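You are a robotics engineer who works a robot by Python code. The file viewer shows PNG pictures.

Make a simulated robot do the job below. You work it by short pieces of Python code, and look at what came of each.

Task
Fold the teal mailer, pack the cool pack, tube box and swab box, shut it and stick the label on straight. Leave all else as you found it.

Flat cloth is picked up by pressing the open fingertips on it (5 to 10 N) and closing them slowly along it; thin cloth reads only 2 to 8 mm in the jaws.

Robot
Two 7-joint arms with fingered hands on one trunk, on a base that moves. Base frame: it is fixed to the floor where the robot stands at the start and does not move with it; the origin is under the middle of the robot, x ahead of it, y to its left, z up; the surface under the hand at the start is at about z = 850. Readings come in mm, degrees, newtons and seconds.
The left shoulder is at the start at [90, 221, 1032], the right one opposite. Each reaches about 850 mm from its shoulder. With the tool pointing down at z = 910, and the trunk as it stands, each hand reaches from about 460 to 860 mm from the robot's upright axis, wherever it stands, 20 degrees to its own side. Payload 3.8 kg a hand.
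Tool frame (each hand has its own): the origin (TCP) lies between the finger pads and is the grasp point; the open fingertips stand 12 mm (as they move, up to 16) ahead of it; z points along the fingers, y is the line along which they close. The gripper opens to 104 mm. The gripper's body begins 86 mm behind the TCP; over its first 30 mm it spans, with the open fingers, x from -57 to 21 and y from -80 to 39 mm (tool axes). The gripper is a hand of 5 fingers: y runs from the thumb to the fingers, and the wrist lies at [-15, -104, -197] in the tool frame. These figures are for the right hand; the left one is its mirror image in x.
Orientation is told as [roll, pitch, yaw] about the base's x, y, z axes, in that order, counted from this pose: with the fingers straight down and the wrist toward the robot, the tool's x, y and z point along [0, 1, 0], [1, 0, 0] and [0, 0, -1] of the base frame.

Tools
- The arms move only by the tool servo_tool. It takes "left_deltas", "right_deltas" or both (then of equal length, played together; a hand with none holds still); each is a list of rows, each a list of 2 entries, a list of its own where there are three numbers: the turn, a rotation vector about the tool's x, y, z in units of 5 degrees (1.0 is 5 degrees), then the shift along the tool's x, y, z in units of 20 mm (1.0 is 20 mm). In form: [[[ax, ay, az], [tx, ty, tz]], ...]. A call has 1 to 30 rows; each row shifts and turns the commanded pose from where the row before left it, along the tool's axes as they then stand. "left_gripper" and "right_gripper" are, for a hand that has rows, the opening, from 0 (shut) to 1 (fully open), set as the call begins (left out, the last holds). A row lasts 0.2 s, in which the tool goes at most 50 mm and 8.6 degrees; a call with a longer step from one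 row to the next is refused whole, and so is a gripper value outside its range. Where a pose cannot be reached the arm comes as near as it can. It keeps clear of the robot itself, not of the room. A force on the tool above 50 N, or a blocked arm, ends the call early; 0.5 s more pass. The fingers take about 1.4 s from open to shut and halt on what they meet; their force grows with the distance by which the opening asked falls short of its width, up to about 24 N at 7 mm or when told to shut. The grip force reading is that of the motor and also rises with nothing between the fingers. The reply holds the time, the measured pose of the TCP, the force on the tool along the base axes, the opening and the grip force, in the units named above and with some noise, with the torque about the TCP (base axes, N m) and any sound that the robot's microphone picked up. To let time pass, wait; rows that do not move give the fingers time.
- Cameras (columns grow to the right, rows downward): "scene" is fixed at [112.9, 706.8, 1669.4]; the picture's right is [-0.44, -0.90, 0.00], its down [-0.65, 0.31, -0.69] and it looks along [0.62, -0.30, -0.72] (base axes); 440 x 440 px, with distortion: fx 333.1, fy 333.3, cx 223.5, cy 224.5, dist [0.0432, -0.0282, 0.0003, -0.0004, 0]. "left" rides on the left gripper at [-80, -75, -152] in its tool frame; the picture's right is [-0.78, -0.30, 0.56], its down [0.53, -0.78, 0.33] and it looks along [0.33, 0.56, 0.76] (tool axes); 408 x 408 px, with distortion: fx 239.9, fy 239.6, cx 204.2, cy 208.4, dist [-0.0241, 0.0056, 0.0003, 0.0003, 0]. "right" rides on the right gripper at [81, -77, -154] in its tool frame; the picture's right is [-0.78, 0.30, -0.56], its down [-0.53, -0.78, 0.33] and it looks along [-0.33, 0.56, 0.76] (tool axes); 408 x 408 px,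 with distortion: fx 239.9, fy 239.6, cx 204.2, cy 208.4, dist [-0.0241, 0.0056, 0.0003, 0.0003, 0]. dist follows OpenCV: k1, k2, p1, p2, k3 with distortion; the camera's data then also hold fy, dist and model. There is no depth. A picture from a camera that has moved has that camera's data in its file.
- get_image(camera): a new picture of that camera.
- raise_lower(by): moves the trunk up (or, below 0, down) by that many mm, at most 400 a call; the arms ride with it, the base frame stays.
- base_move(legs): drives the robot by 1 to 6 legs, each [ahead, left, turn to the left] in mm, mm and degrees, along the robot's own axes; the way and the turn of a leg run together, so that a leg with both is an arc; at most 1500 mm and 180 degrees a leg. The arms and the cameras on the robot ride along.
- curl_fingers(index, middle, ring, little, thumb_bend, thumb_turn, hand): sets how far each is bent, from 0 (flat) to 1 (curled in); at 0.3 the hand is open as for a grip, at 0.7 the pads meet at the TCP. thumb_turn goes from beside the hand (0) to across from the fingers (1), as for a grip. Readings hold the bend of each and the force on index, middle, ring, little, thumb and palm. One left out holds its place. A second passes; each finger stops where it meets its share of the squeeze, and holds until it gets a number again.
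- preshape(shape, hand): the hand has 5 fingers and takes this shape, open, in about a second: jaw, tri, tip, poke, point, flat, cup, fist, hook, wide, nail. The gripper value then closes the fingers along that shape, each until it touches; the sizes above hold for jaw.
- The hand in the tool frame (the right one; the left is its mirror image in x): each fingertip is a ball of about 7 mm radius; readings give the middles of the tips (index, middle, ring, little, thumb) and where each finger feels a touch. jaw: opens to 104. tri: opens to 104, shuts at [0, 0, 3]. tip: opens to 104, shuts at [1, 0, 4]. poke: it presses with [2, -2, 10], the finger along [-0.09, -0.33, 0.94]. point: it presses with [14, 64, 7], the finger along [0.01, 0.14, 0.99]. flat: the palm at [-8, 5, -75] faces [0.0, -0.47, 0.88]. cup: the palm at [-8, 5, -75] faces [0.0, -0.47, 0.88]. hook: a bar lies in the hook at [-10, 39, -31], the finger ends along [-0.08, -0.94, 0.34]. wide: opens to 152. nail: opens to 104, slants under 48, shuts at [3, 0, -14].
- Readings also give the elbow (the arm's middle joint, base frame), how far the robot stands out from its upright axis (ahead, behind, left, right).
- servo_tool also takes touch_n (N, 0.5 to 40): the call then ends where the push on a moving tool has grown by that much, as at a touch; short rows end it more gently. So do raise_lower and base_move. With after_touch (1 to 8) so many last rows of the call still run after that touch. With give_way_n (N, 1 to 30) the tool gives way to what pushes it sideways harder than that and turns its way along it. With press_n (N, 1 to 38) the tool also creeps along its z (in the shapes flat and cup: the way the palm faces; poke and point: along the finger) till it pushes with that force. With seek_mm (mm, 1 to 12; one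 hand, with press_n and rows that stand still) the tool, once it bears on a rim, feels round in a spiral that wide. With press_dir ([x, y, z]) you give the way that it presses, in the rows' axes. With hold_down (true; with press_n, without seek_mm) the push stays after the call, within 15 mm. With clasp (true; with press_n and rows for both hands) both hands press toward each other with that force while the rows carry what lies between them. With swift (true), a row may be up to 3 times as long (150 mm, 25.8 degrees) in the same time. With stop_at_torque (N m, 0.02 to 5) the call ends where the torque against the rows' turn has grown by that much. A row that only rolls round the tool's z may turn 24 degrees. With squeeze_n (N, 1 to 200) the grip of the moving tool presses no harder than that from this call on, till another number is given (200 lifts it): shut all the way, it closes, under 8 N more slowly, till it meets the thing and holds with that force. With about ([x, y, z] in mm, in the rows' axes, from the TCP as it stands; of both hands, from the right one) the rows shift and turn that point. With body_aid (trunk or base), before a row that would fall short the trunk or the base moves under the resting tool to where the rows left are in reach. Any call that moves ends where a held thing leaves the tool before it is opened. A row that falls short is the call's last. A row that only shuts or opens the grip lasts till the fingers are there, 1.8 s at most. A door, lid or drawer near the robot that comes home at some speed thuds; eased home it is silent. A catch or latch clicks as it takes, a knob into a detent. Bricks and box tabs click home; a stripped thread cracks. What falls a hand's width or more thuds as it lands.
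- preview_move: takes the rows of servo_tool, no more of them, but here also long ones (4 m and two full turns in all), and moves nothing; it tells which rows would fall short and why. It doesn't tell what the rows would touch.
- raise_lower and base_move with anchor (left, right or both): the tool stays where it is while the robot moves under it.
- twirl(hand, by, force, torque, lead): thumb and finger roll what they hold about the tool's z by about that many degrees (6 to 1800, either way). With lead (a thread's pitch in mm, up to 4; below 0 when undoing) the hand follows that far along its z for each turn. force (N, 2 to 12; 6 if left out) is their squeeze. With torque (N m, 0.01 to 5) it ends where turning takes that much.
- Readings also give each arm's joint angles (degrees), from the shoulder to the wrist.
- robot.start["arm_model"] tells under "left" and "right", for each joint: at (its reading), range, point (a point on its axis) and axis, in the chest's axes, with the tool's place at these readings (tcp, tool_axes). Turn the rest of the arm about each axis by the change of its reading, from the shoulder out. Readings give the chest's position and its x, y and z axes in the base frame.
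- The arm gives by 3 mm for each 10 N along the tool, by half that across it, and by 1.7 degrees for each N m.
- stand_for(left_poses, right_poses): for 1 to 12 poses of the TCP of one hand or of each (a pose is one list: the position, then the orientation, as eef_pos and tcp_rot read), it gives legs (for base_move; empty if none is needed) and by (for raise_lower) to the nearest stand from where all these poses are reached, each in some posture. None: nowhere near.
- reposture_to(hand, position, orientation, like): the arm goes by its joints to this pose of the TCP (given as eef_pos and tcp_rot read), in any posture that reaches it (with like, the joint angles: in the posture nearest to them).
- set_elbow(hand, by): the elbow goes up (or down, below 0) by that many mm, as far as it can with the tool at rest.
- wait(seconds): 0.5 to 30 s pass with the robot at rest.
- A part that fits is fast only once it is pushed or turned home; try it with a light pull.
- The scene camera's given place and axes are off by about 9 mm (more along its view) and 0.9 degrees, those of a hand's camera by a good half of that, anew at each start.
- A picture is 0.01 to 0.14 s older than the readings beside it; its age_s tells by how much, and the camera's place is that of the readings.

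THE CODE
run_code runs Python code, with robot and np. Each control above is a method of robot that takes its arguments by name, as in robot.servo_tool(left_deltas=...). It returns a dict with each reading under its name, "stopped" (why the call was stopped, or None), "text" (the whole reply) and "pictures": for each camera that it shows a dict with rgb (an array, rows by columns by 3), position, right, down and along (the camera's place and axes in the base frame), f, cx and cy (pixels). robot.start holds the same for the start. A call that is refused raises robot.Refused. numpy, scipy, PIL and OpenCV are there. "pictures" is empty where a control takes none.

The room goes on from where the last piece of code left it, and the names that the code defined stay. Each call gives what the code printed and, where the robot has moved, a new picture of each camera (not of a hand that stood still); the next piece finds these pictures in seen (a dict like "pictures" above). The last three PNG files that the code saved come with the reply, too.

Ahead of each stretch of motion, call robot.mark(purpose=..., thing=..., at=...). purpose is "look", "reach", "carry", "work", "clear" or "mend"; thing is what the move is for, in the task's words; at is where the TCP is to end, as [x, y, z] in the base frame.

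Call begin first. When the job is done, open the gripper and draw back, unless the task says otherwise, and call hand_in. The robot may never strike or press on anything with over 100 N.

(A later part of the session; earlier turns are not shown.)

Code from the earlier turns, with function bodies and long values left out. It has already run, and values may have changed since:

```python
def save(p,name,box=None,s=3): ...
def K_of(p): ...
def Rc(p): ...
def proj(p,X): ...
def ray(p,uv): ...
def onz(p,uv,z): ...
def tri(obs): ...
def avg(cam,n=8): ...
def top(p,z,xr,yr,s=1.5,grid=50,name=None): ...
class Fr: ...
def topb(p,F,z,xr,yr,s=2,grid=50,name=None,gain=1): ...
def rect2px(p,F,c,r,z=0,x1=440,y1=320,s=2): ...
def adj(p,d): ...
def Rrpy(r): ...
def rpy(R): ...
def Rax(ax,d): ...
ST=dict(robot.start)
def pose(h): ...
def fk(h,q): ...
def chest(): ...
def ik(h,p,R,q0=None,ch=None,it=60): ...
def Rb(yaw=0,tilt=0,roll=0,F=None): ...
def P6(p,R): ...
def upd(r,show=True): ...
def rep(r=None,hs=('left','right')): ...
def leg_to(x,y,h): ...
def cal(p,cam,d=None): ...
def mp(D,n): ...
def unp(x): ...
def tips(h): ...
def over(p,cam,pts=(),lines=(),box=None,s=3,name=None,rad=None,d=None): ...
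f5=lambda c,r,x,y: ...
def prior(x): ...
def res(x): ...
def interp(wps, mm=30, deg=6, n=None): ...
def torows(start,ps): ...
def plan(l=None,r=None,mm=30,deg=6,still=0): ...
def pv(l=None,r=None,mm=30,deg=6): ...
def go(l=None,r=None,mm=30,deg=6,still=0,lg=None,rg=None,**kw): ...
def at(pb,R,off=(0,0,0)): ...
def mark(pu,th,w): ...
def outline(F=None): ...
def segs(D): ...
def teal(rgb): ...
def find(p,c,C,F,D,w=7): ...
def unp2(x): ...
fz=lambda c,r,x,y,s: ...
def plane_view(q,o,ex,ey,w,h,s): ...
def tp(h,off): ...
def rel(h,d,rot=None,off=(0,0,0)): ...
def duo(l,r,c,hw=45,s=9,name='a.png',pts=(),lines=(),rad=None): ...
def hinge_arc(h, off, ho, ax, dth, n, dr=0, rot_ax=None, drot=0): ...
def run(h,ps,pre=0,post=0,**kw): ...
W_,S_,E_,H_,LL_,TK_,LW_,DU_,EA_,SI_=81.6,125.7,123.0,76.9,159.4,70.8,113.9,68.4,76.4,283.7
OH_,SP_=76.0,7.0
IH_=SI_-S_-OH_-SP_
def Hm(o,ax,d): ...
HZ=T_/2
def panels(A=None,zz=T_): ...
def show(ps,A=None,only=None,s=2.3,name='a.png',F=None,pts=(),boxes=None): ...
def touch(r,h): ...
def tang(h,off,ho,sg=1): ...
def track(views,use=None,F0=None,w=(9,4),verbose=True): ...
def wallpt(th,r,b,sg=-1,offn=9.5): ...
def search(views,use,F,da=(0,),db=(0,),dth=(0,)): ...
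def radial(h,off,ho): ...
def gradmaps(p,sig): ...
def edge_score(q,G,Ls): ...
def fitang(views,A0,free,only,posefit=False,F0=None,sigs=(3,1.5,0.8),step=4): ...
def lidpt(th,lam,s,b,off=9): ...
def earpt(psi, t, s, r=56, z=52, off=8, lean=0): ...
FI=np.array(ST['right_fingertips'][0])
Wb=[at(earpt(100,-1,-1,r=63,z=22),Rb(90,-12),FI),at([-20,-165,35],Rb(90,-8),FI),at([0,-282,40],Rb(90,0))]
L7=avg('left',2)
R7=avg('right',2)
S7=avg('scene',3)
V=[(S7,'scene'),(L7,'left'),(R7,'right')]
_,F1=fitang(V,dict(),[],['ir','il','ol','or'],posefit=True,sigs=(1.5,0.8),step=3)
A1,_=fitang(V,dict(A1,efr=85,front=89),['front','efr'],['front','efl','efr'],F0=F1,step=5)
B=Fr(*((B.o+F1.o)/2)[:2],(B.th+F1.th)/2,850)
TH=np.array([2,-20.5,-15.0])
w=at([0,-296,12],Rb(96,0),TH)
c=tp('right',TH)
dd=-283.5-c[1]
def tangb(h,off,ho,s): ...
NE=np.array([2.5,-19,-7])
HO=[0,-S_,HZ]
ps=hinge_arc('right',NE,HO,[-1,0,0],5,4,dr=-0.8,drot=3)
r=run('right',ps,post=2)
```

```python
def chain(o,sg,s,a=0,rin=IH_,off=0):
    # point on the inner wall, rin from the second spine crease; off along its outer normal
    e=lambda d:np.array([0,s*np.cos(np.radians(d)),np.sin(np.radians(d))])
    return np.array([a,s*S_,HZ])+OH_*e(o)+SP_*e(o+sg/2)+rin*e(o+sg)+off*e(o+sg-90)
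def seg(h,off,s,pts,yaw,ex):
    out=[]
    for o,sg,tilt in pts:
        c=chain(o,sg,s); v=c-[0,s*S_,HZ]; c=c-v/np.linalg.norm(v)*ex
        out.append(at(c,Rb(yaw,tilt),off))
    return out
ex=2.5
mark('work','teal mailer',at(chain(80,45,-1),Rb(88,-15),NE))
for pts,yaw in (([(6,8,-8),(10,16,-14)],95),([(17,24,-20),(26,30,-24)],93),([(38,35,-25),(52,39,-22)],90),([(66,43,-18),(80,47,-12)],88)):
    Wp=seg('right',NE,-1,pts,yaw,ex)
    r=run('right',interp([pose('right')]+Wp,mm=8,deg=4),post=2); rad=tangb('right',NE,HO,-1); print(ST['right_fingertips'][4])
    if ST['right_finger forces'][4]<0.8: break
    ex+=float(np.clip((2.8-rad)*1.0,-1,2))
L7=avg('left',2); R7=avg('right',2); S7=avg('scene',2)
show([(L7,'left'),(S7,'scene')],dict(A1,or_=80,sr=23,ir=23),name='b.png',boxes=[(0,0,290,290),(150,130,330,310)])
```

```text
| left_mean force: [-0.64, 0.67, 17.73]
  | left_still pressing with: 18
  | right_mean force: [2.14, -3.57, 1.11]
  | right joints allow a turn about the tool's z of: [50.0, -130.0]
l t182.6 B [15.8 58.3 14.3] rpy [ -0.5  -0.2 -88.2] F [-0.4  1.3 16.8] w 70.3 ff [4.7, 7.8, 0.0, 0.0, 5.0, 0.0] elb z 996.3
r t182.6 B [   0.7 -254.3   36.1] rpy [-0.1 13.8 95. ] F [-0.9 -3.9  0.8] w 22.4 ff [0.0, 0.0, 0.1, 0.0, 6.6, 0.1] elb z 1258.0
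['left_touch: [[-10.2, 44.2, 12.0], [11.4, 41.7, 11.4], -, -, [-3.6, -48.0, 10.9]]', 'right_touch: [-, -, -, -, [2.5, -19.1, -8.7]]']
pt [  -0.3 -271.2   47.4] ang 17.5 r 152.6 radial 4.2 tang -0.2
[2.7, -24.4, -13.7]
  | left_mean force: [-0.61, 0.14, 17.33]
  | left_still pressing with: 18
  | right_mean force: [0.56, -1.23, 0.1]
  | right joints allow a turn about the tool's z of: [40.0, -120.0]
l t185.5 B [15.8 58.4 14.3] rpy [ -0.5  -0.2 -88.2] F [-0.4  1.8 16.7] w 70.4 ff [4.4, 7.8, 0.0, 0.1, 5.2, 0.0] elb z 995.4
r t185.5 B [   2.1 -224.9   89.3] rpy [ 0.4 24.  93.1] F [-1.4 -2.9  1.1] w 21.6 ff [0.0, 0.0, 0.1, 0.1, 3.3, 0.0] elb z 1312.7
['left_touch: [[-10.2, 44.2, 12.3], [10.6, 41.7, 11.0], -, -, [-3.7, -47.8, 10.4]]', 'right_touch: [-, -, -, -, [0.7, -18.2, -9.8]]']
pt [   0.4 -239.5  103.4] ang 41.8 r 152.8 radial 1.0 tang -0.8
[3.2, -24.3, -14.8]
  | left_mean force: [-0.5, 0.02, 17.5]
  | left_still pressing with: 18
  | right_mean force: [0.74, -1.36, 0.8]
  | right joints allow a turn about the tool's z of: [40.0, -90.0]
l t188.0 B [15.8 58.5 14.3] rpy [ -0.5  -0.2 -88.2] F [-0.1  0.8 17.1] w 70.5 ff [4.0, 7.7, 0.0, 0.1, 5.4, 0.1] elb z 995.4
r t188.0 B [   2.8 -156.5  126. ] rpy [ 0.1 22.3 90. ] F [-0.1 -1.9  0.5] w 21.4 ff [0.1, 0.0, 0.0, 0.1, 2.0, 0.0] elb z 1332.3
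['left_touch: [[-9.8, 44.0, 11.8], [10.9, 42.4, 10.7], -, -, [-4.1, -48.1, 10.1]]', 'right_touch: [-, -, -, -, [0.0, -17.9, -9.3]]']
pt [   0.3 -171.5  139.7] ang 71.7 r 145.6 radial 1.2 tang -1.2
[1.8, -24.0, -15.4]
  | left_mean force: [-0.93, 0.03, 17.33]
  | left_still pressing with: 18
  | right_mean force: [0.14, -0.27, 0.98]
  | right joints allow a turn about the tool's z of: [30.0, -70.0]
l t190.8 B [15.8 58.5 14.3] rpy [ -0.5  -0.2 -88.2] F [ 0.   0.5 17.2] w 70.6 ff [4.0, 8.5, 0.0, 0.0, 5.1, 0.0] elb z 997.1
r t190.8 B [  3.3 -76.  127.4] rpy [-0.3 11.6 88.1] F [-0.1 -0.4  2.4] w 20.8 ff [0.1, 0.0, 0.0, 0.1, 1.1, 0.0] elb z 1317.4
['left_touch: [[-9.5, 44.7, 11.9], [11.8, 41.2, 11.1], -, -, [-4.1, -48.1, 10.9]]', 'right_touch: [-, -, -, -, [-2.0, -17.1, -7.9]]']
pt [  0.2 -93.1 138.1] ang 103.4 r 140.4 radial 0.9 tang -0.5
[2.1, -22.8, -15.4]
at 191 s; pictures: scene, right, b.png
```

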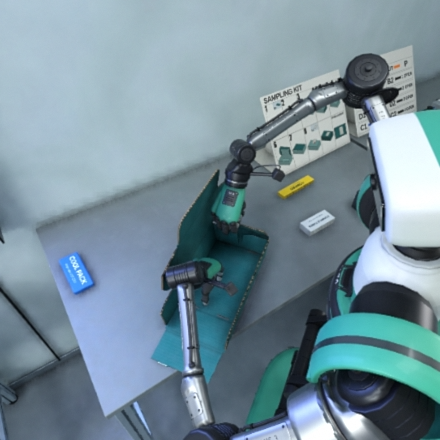

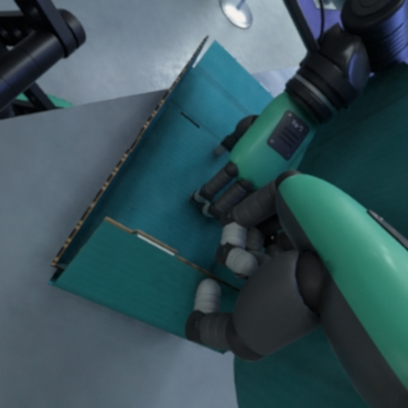

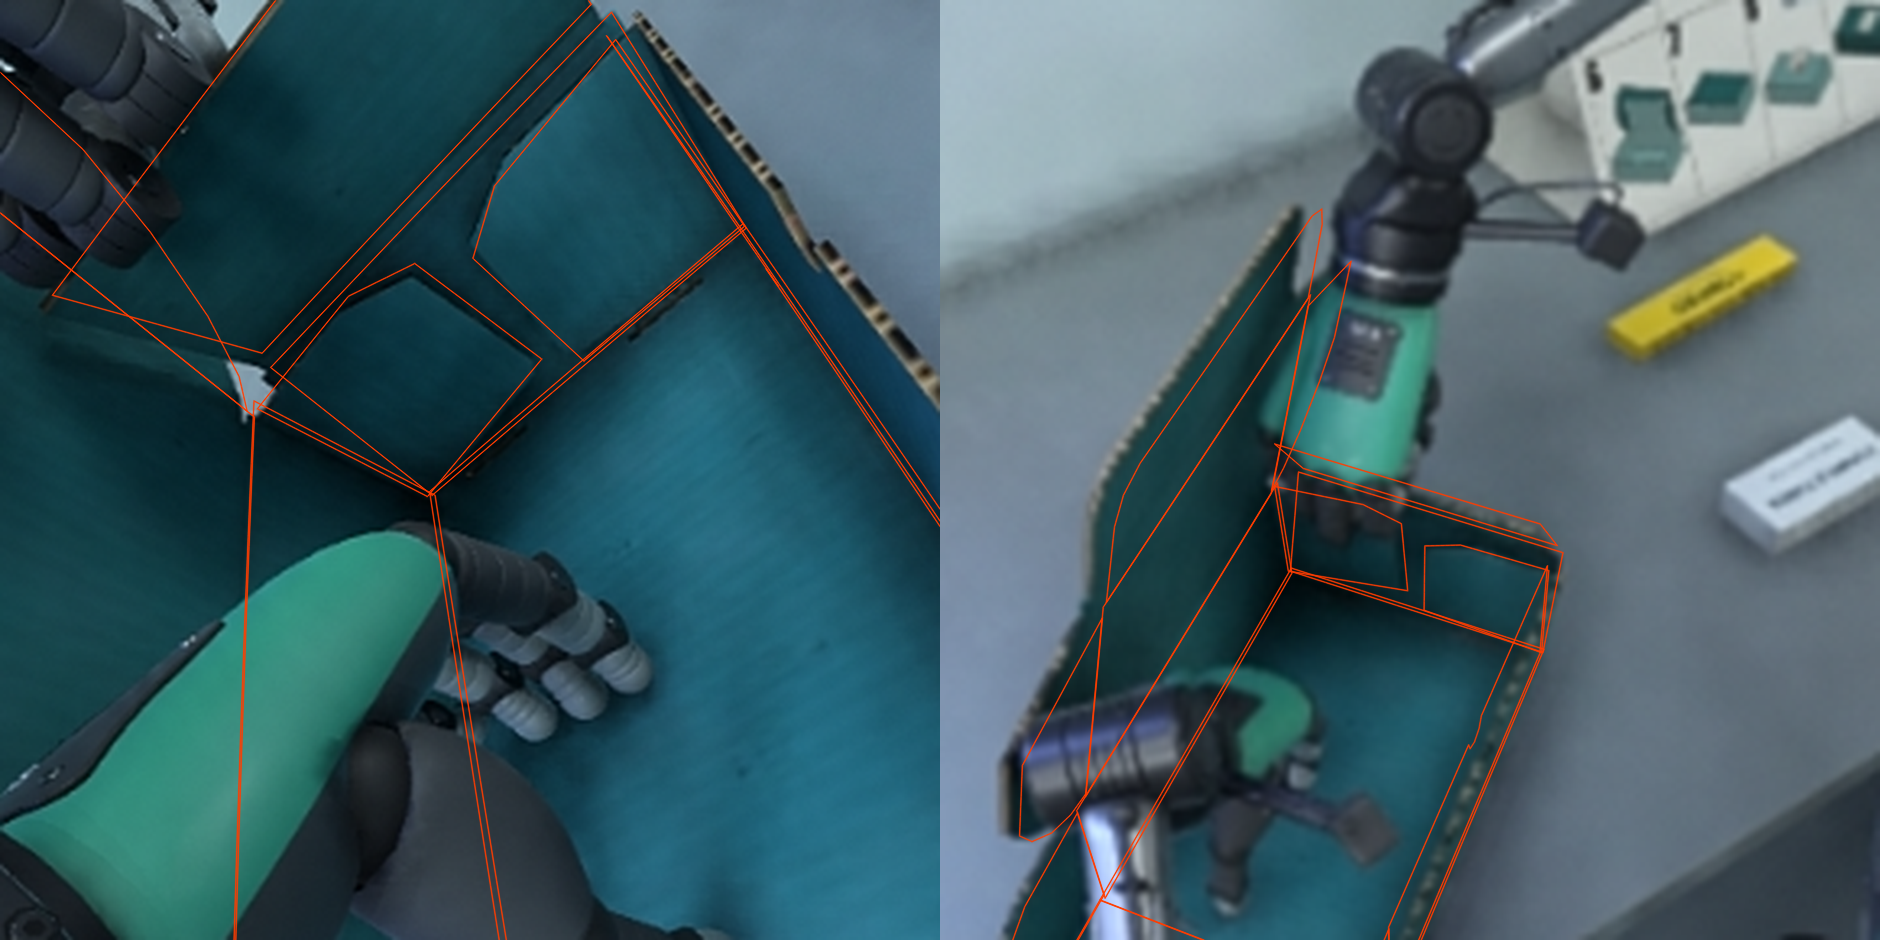

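```python
TH2=np.array([2,-22.5,-15.2])
Wp=[at(chain(o,sg,-1,rin=66,off=8.5),Rb(86,t),TH2) for o,sg,t in((84,60,-4),(88,78,6),(89,100,16))]
mark('work','teal mailer',Wp[-1])
r=run('right',interp([pose('right')]+Wp,mm=9,deg=4),post=3); print(tp('right',TH2))
L6=avg('left',2); R6=avg('right',1)
Wp=[at(chain(o,sg,-1,rin=66,off=8.5),Rb(88,t),TH2) for o,sg,t in((80,80,18),(68,62,22),(56,44,28),(46,30,34))]
Wp+=[at([0,-245,120],Rb(90,45),TH2)]
mark('reach','teal mailer',Wp[-1]); pv(None,Wp)
r=go(None,Wp,mm=22,deg=6)
L7=avg('left',2); R7=avg('right',2); S7=avg('scene',2); V=[(S7,'scene'),(L7,'left'),(R7,'right')]
A2,_=fitang(V,dict(A1,or_=58,sr=22,ir=22),['or_','sr','ir'],['or','ir'],step=8)
show([(L6,'left'),(R6,'right')],dict(A1,or_=89,sr=50,ir=50),name='a.png',boxes=[(0,0,290,290),(0,0,408,408)])
show([(L7,'left'),(R7,'right')],A2,name='b.png',boxes=[(0,0,290,290),(0,0,408,408)])
```

```text
| left_mean force: [-0.79, 0.35, 17.15]
  | left_still pressing with: 18
  | right_mean force: [0.42, -0.15, 3.33]
  | right joints allow a turn about the tool's z of: [60.0, -80.0]
l t193.2 B [15.8 58.5 14.3] rpy [ -0.5  -0.2 -88.2] F [ 0.2  0.7 17.1] w 70.5 ff [3.7, 8.2, 0.0, 0.0, 5.2, 0.1] elb z 997.1
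r t193.2 B [  5.6 -29.6  73.4] rpy [ -0.1 -15.5  85.6] F [0.2 0.6 2.5] w 20.7 ff [0.0, 0.0, 0.0, 0.1, 2.8, 0.1] elb z 1216.1
['left_touch: [[-10.0, 44.7, 12.2], [11.1, 42.1, 11.5], -, -, [-4.0, -48.7, 11.4]]', 'right_touch: [-, -, -, -, [-0.8, -48.6, -12.2]]']
[  1.61460406 -55.13298418  82.03093341]
right hand would fall short: row 6, 7, 8 (row 6: joint 1, 5 at its end (1 is at the shoulder); short by 15.0 mm and 3.0 degrees; another posture of the arm reaches the last pose; with body_aid the robot looks for a place from which the rows are in reach)
right fingertips at the last pose, as now bent (base frame): [[798.0, 242.0, 999.0], [804.0, 257.0, 1003.0], [821.0, 262.0, 1006.0], [833.0, 265.0, 1010.0], [789.0, 257.0, 967.0]]
  | left_still pressing with: 18
  | right hand out of reach, approached as far as the arm can: row 8 (row 8: joint 1, 5 at its end (1 is at the shoulder); short by 12.0 mm and 2.0 degrees)
  | right joints allow a turn about the tool's z of: [230.0, 0.0]
l t195.3 B [15.5 58.5 14.3] rpy [ -0.4  -0.4 -88.5] F [-1.3  2.3 17.5] w 71.8 ff [0.0, 13.8, 0.1, 0.0, 3.4, 0.0] elb z 993.9
r t195.3 B [   0.8 -166.8  127.9] rpy [ -0.3 -31.5  88.3] F [ 0.1  0.1 -0.3] w 20.6 ff [0.0, 0.1, 0.0, 0.0, 0.0, 0.1] elb z 1189.2
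  err right [-1.2 51.5  2.7] 13.6
{'or_': 62.1, 'sr': 55.4, 'ir': 0.7} [0. 0. 0.] 0.0
at 195 s; pictures: scene, right, a.png, b.png
```

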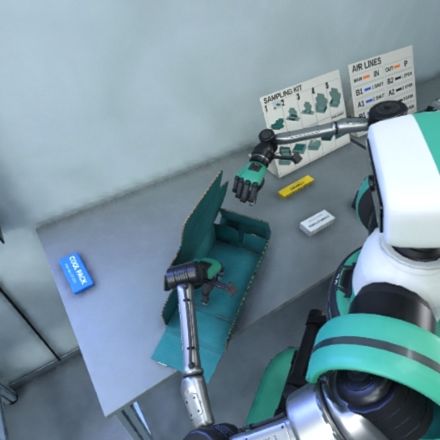

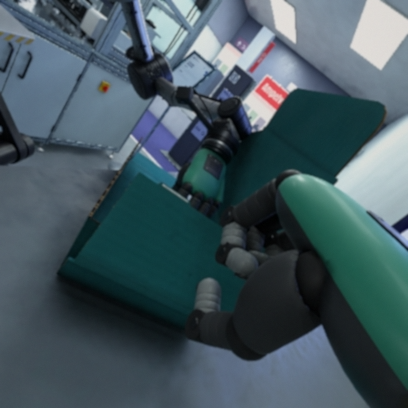

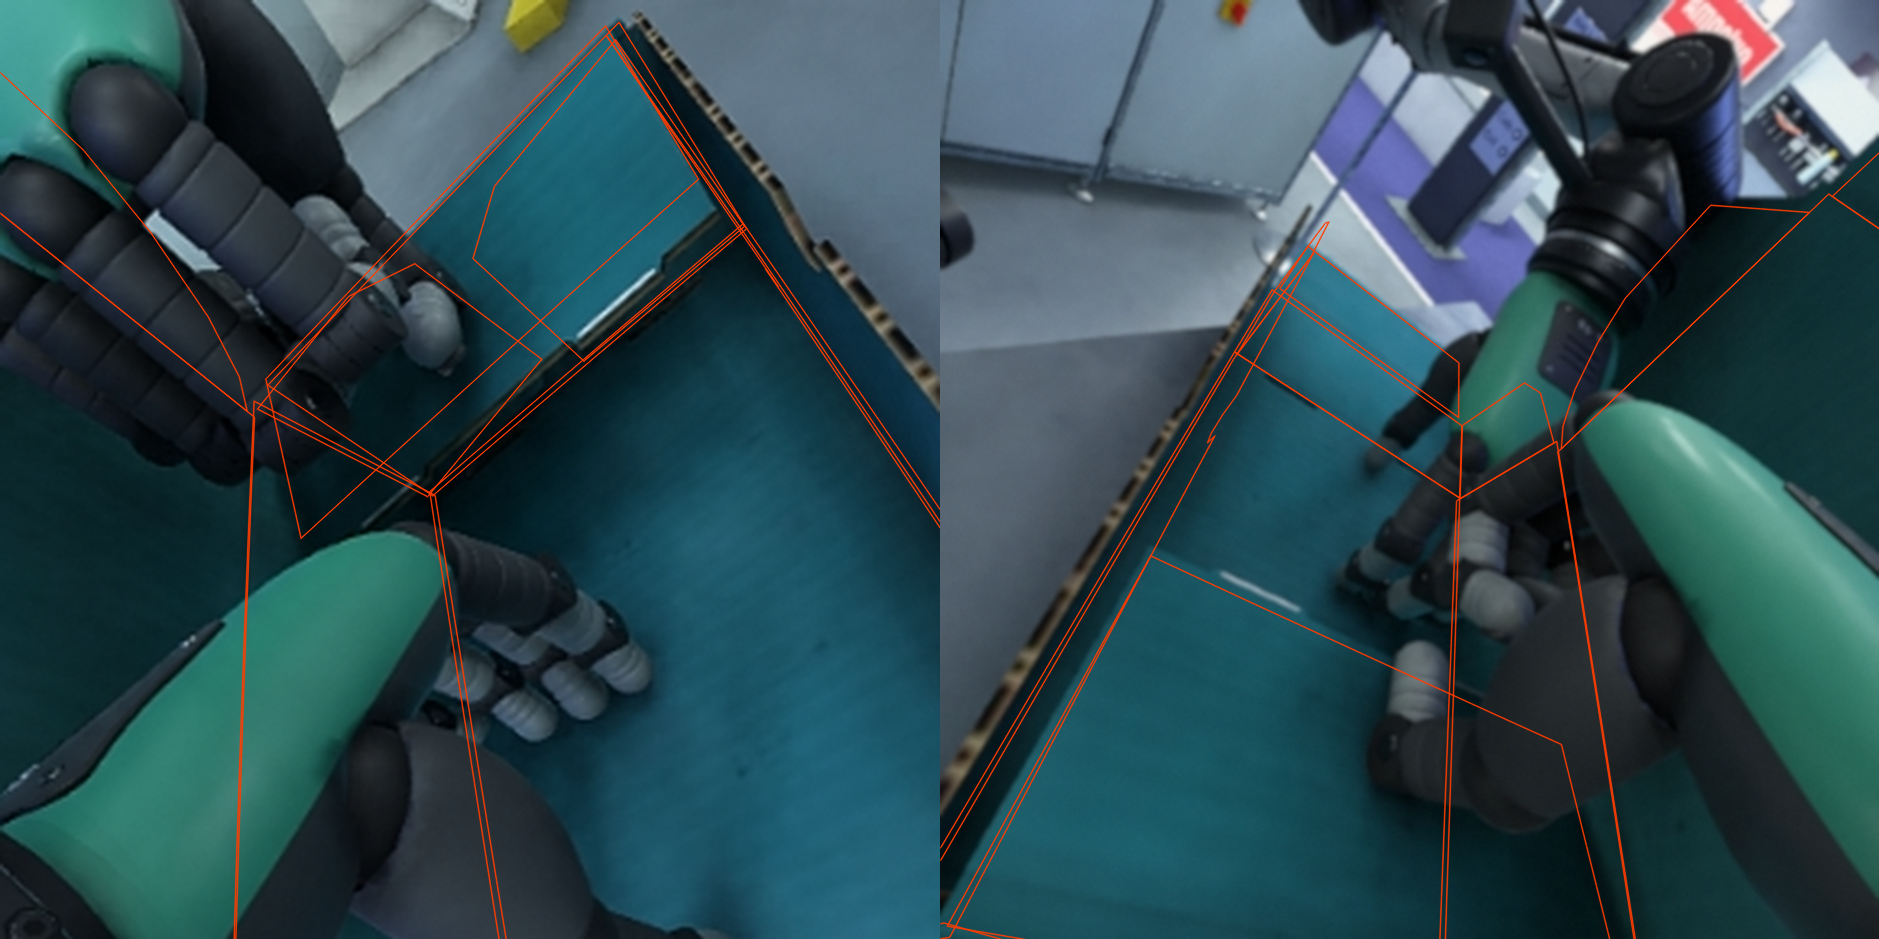

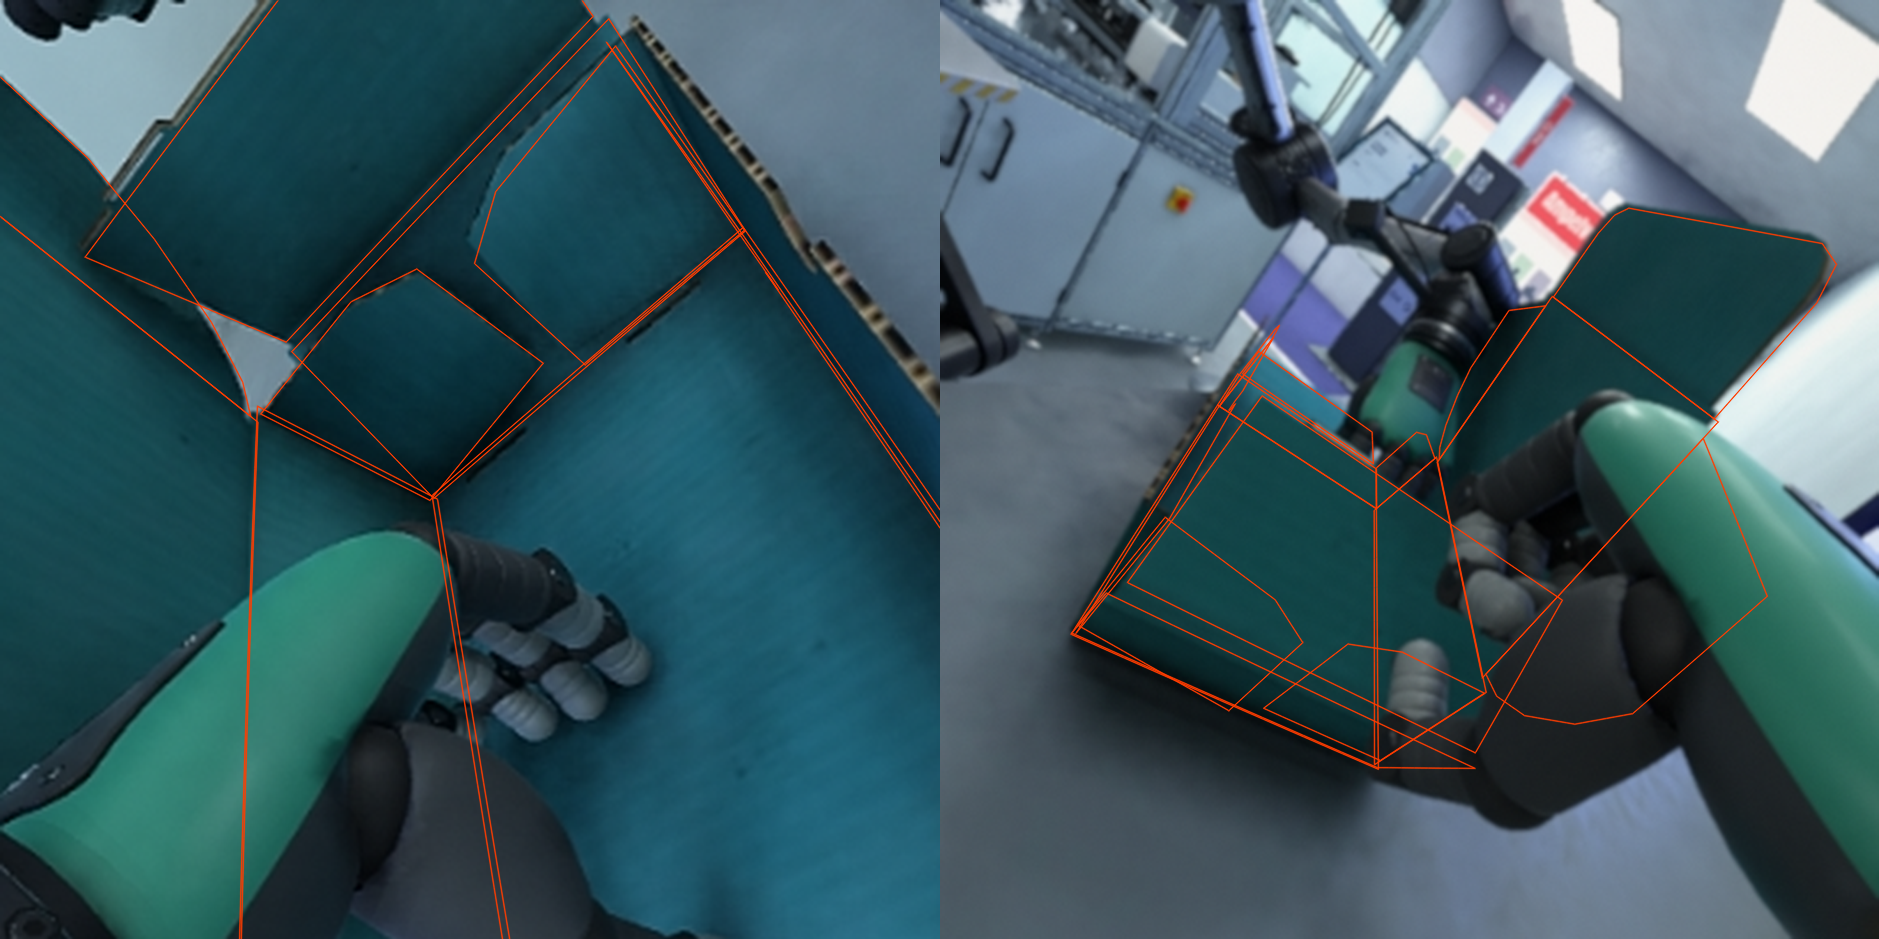

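```python
print(ST['right_joint angles'],np.round(B.l(ST['right_elbow'])),np.round(B.l(ST['chest position'])))
TJ=np.array([0,-58.5,2.2]); FJ=np.array([-5,59,4.])
tests=[at([0,-215,45],Rb(88,50),TJ),at([0,-137,32],Rb(88,50),TJ),at([0,-137,30],Rb(88,25),TJ),at([0,-122,30],Rb(88,0))]
for q0 in (ST['right_joint angles'],[40,50,-40,90,120,-70,-80],[30,40,-30,90,100,-60,-60]):
    for w in tests:
        q,e,pts=ik('right',*w,q0=q0); q0=q; print(np.round(q),round(e,1),np.round(B.l(pts[3])),np.round(B.l(pts[5])))
    print()
pv(None,tests)
```

```text
[-63.0, 100.8, 52.8, 100.6, 164.4, -66.3, -100.3] [-298. -427.  339.] [-396.   83.  330.]
[ -65.   93.   52.  105.  163.  -63. -105.] 66.1 [-338. -432.  321.] [ -32. -376.  212.]
[ -65.   98.   50.  114.  163.  -49. -102.] 72.8 [-315. -428.  328.] [ -36. -300.  209.]
[ -65.  113.   46.  108.  163.  -45. -101.] 6.9 [-247. -407.  350.] [   6. -260.  199.]
[-51. 122.  33. 111. 141. -40. -78.] 0.1 [-222. -385.  397.] [  11. -227.  227.]

[ 21.  63. -23.  86. 152. -83. -97.] 0.0 [-316. -396.  193.] [   9. -398.  138.]
[ 21.  58. -27.  95. 147. -72. -95.] 0.0 [-311. -383.  172.] [   9. -320.  125.]
[ 33.  63. -38. 106. 124. -63. -75.] 0.0 [-290. -396.  206.] [  11. -263.  191.]
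[ 45.  64. -48. 111. 100. -70. -57.] 0.0 [-270. -398.  225.] [  11. -227.  227.]

[ 15.  51.  -6.  86. 138. -90. -88.] 0.1 [-319. -366.  146.] [   9. -398.  138.]
[ 14.  46. -11.  95. 133. -79. -86.] 0.2 [-319. -349.  126.] [   9. -320.  125.]
[ 23.  54. -22. 106. 114. -71. -70.] 0.0 [-298. -373.  163.] [  11. -263.  191.]
[ 35.  58. -34. 111.  94. -77. -56.] 0.0 [-276. -384.  190.] [  11. -227.  227.]

right hand would fall short: row 1, 2, 3, 4, 5, 6 (row 1: joint 1, 5 at its end (1 is at the shoulder); short by 11.0 mm and 6.0 degrees; another posture of the arm reaches the last pose; with body_aid the robot looks for a place from which the rows are in reach)
right fingertips at the last pose, as now bent (base frame): [[710.0, 336.0, 928.0], [715.0, 351.0, 926.0], [730.0, 359.0, 934.0], [740.0, 365.0, 941.0], [719.0, 330.0, 895.0]]
at 195 s; pictures: scene
```

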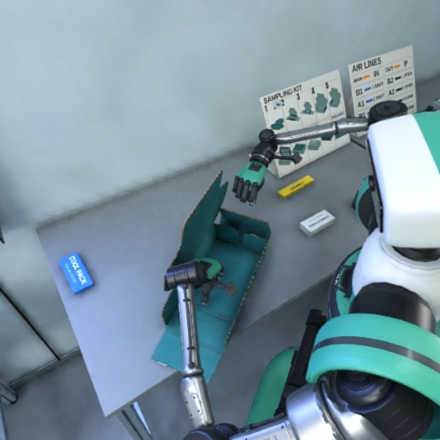

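```python
wt=at([0,-225,105],Rb(88,42))
qt,e,pts=ik('right',*wt,q0=[15,55,-12,88,140,-80,-90]); print(np.round(qt),e,np.round(B.l(pts[3])))
cp,cR=chest(); q0=np.array(ST['right_joint angles'])
for f in np.linspace(0,1,9):
    P_,R_,pts,_=fk('right',q0+(qt-q0)*f); print(np.round(B.l(cR@P_+cp)),np.round(rpy(B.R.T@cR@R_)),np.round(B.l(cR@pts[5]+cp)),np.round(B.l(cR@pts[3]+cp)))
```

```text
[ 19.  61. -10.  85. 141. -90. -89.] 0.1277061008120051 [-319. -396.  191.]
[  -1. -167.  128.] [ -0. -32.  88.] [   7. -360.  241.] [-301. -425.  337.]
[  -2. -212.  134.] [ -1. -30.  85.] [  -8. -401.  253.] [-326. -430.  334.]
[  -8. -247.  137.] [ -2. -30.  82.] [ -25. -436.  256.] [-348. -432.  323.]
[ -14. -272.  135.] [ -2. -31.  80.] [ -40. -461.  251.] [-364. -432.  305.]
[ -19. -284.  129.] [ -2. -33.  78.] [ -50. -477.  238.] [-373. -430.  283.]
[ -21. -285.  121.] [ -1. -35.  78.] [ -50. -483.  221.] [-372. -425.  257.]
[ -18. -274.  113.] [ -0. -38.  80.] [ -41. -477.  203.] [-363. -417.  232.]
[ -11. -253.  107.] [  0. -40.  83.] [ -21. -461.  189.] [-345. -408.  209.]
[  -0. -225.  105.] [  0. -42.  88.] [   8. -435.  182.] [-319. -396.  191.]
at 195 s; pictures: none, as the robot has not moved
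```

```python
s=avg('scene',6); l=avg('left',4); r=avg('right',4)
save(s,'s.png',s=2.2); save(l,'l.png',s=2); save(r,'r.png',s=2)
rep()
```

```text
l t195.3 B [15.5 58.5 14.3] rpy [ -0.4  -0.4 -88.5] F [-1.3  2.3 17.5] w 71.8 ff [0.0, 13.8, 0.1, 0.0, 3.4, 0.0] elb z 993.9
r t195.3 B [   0.8 -166.8  127.9] rpy [ -0.3 -31.5  88.3] F [ 0.1  0.1 -0.3] w 20.6 ff [0.0, 0.1, 0.0, 0.0, 0.0, 0.1] elb z 1189.2
at 195 s; pictures: s.png, l.png, r.png
```

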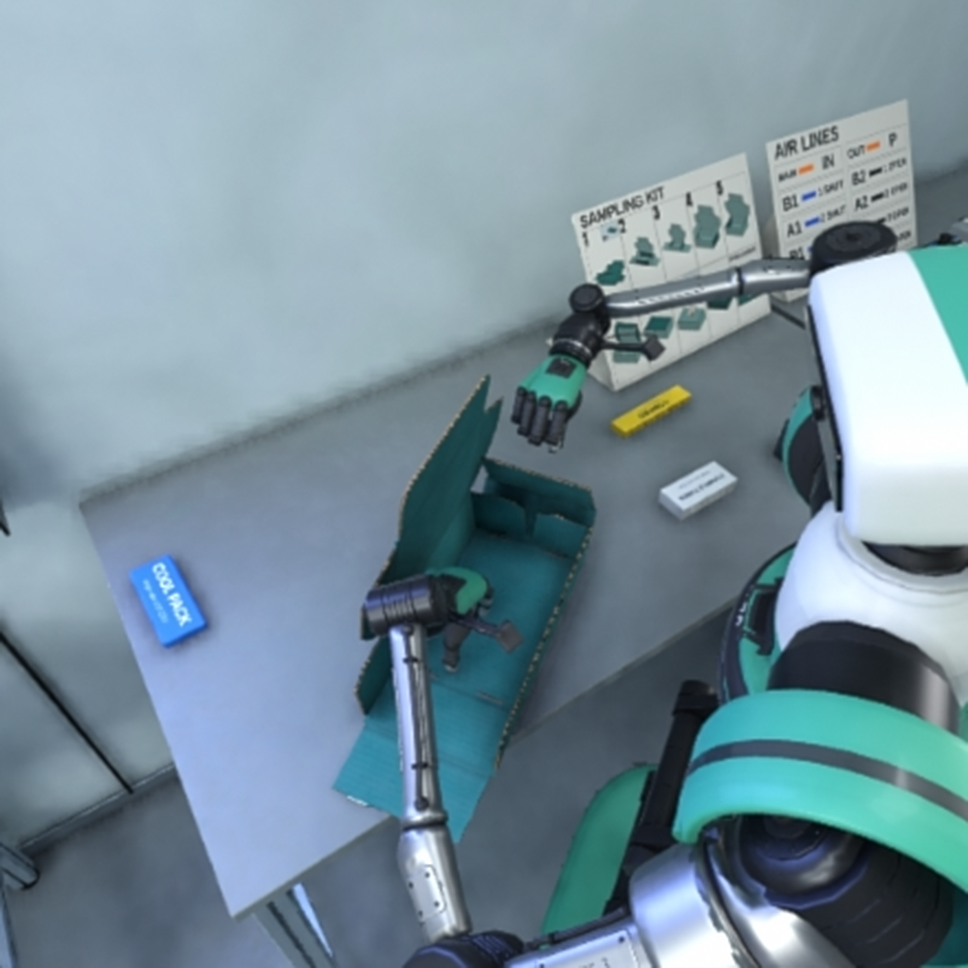

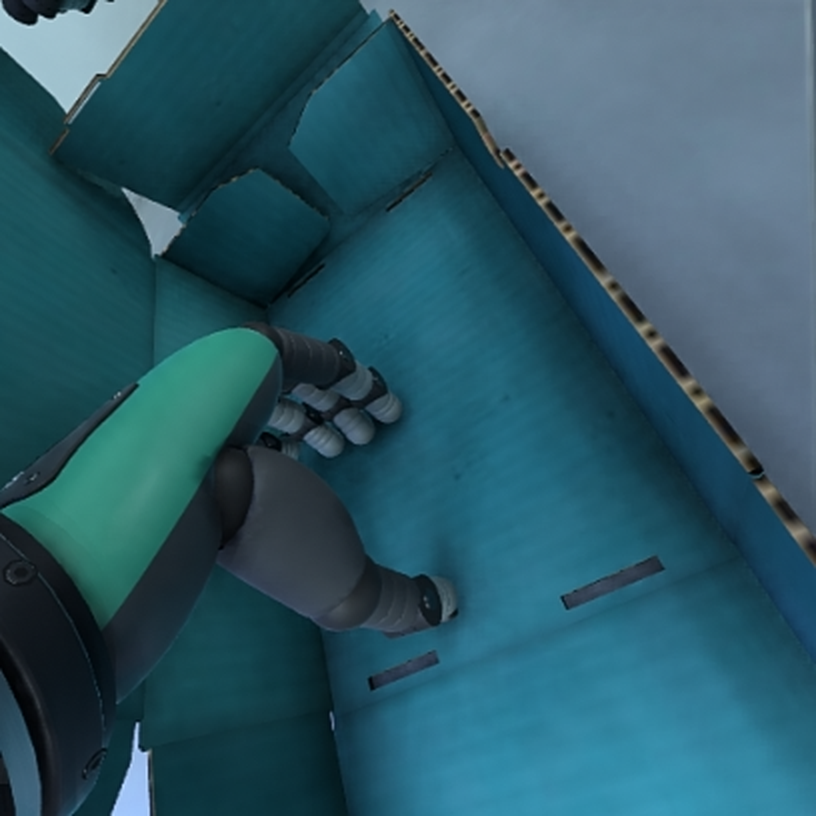

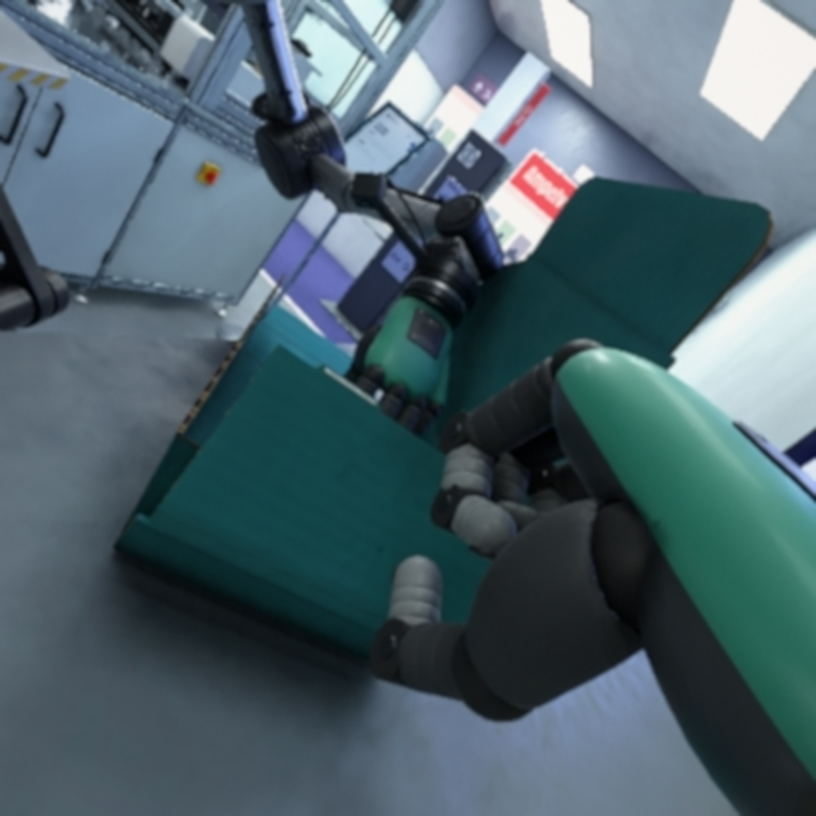

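```python
wt=at([-8,-225,112],Rb(88,44))
mark('reach','teal mailer',wt)
r=upd(robot.reposture_to(hand='right',position=[float(v) for v in wt[0]],orientation=[float(v) for v in rpy(wt[1])],like=[19,61,-10,85,141,-90,-89]))
print(ST['right_joint angles'])
r=upd(robot.preshape(shape='jaw',hand='right'))
print(ST['right_fingertips'],ST['right_bend'])
s=avg('scene',4); l=avg('left',4); rr=avg('right',4)
show([(l,'left'),(rr,'right')],A2,only=['or','ir','efr','ebr','front','back','base','lid','dr'])
save(s,'s.png',s=2.2)
```

```text
| left_still pressing with: 18
l t198.5 B [15.5 60.9 15.3] rpy [ -0.3  -0.6 -88.2] F [-0.9  1.2 19. ] w 75.1 ff [0.1, 12.5, 0.1, 0.0, 6.5, 0.1] elb z 993.6
r t198.5 B [  -7.2 -224.8  112.4] rpy [ -0.3 -44.1  88. ] F [-1.   0.2 -0.3] w 20.6 ff [0.1, 0.0, 0.0, 0.0, 0.0, 0.0] elb z 1038.1
[14.7, 60.0, -5.6, 86.2, 141.3, -91.3, -88.5]
  | left_still pressing with: 18
l t199.4 B [15.9 60.9 15.1] rpy [ -0.3  -0.6 -88.2] F [-0.6  2.4 17.3] w 72.3 ff [0.0, 16.4, 0.0, 0.0, 1.8, 0.1] elb z 994.2
r t199.4 B [  -7.1 -224.7  112.3] rpy [ -0.3 -44.1  88. ] F [0.2 0.1 1.2] w 95.5 ff [0.0, 0.0, 0.0, 0.1, 0.0, 0.0] elb z 1038.1
[[7.0, 53.6, 4.5], [-11.8, 55.1, 5.5], [-27.3, 50.1, 1.6], [-44.9, 47.8, -15.4], [2.1, -56.8, 3.5]] [0.34, 0.33, 0.37, 0.41, 0.34, 0.97]
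at 200 s; pictures: scene, right, a.png, s.png
```

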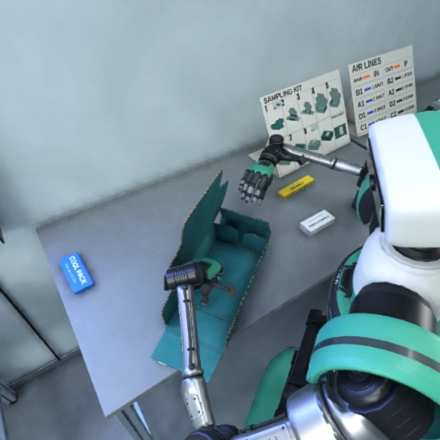

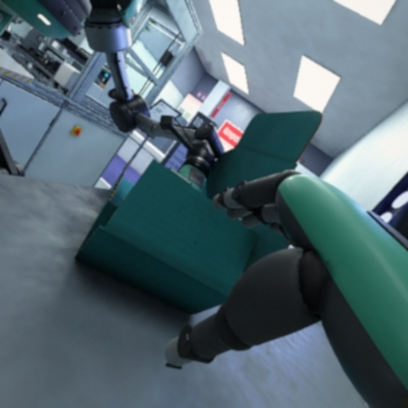

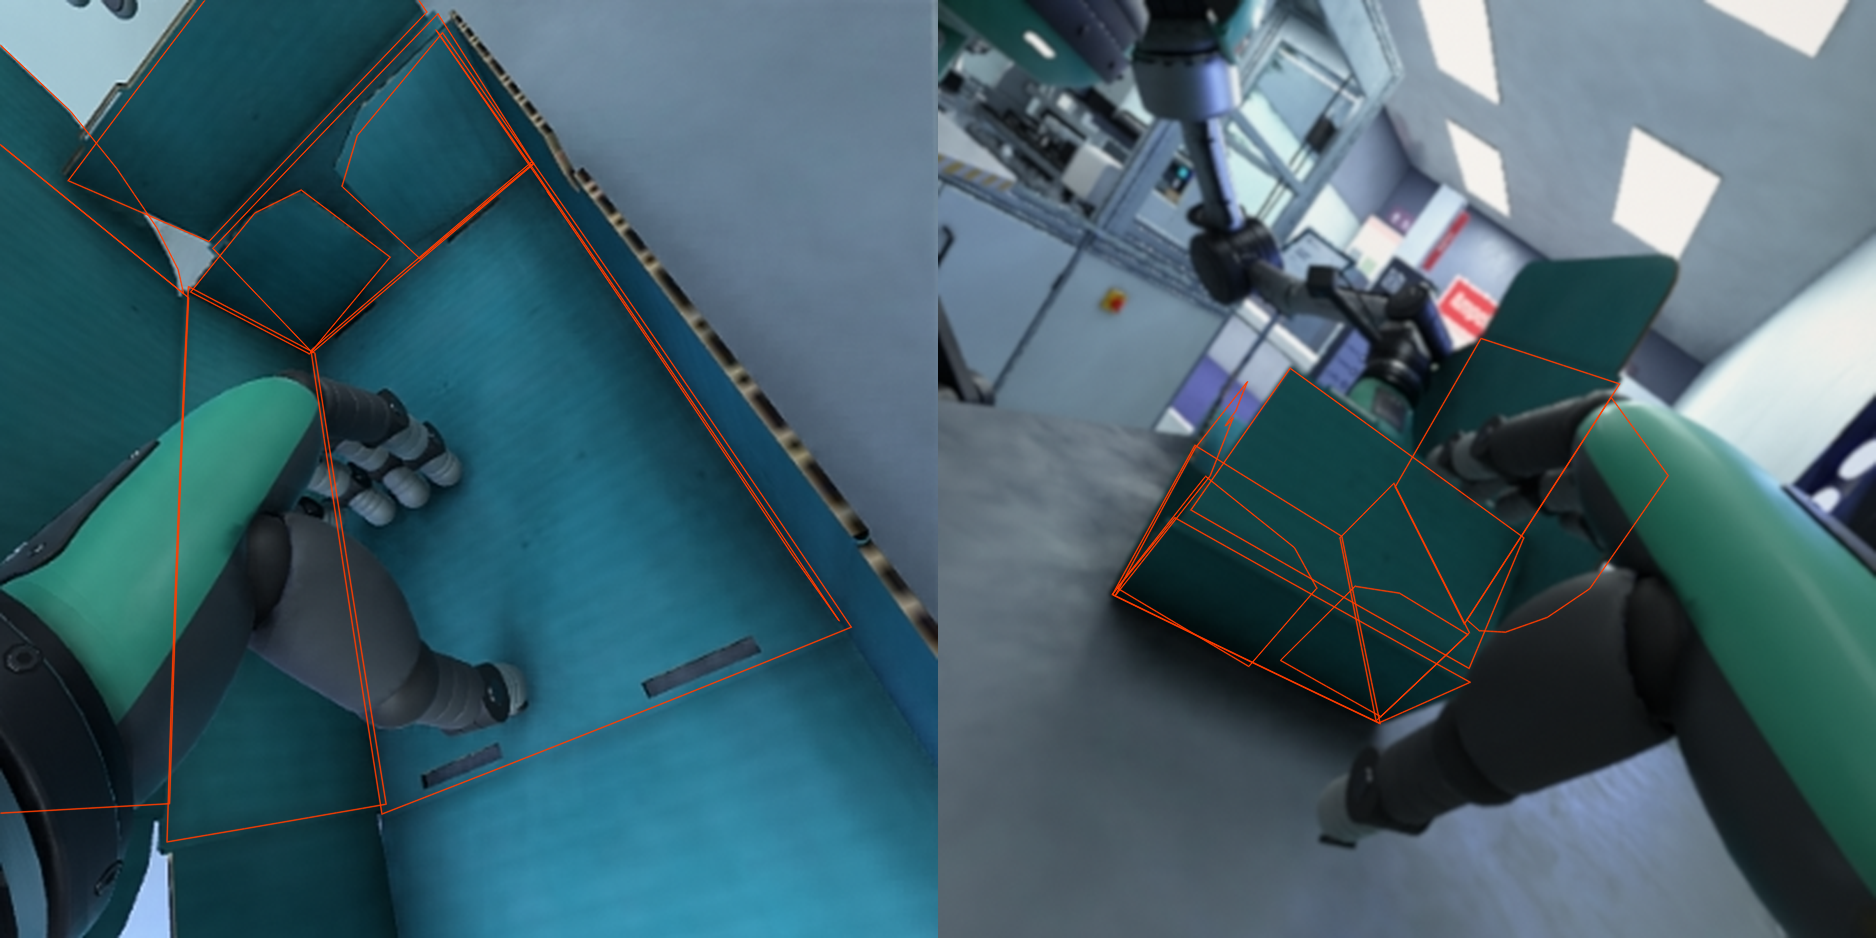

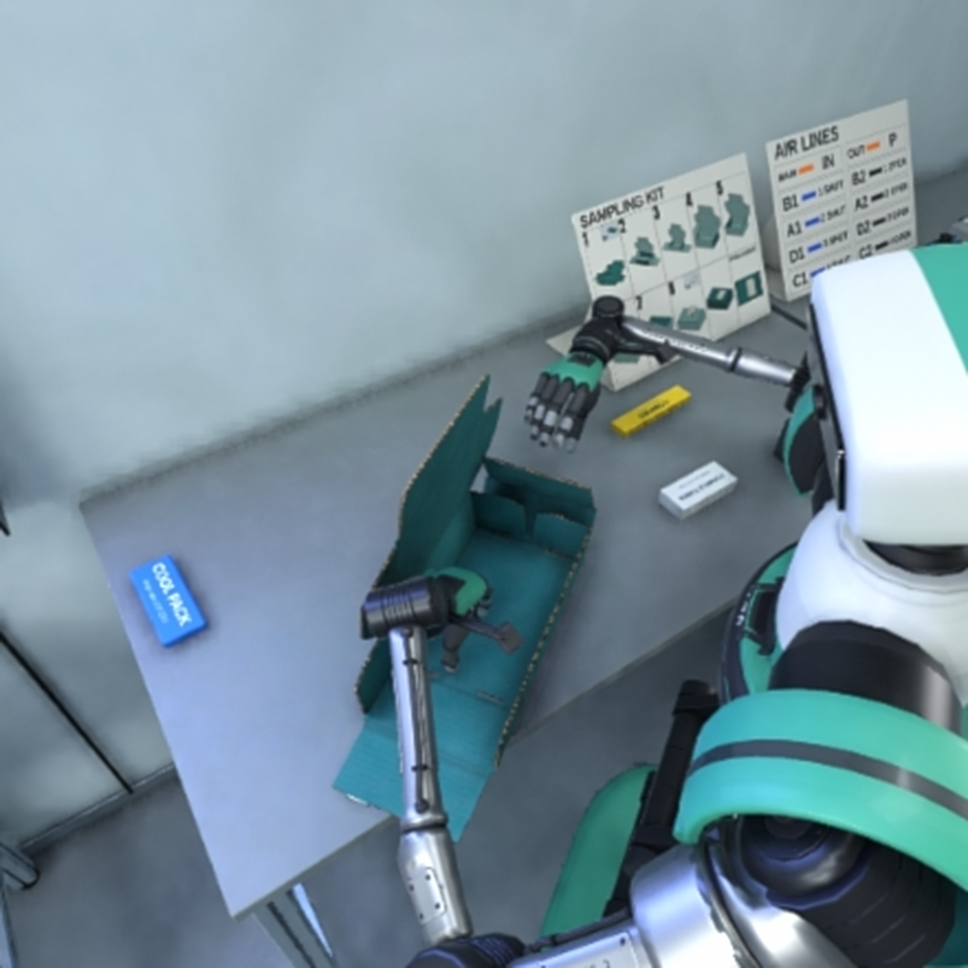

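```python
def FJw(w): return np.array([-5,w/2+7,4.])
A0_=-6
def fpose(o,sg,tilt,w,s=-1,r=55,a=A0_,yaw=88,off=9):
    R=Rb(-s*yaw,tilt); f=FJw(w)*[0,1,1]
    return at(chain(o,sg,s,a=a,rin=r,off=off),R,f)
w1=[fpose(62,56,44,104,off=14),fpose(70,57,44,104),fpose(80,58,44,104),fpose(89,62,44,104)]
w2=[fpose(90,76,43,91),fpose(90,90,41,78)]
pv(r=w1+w2)
mark('work','teal mailer',w2[-1])
r=go(r=w1,mm=14,rg=1.0); print(touch(r,'right'))
l=avg('left',3); rr=avg('right',3)
show([(l,'left'),(rr,'right')],{**A2,'or_':89,'sr':62,'front':86},only=['or','ir','efr','ebr','front','back','base','lid','dr'])
```

```text
every row is in reach
right fingertips at the last pose, as now bent (base frame): [[654.0, 388.0, 950.0], [667.0, 400.0, 949.0], [680.0, 409.0, 952.0], [702.0, 408.0, 965.0], [717.0, 323.0, 874.0]]
  | left_still pressing with: 18
  | right joints allow a turn about the tool's z of: [70.0, -110.0]
l t202.1 B [17.7 59.1 14.5] rpy [ -0.3  -0.6 -88.2] F [-0.   0.8 18.3] w 73.8 ff [0.0, 14.4, 0.0, 0.0, 3.8, 0.0] elb z 994.2
r t202.1 B [  -9.6 -125.8   79.1] rpy [  0.3 -43.9  87.7] F [-0.  -0.6  0.3] w 103.2 ff [0.3, 0.2, 0.0, 0.0, 0.1, 0.1] elb z 1003.6
  err right [-2.  -0.9 -0.9] 0.2
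['right_touch: [[5.8, 54.5, 10.4], -, -, -, -]']
at 202 s; pictures: scene, right, a.png
```

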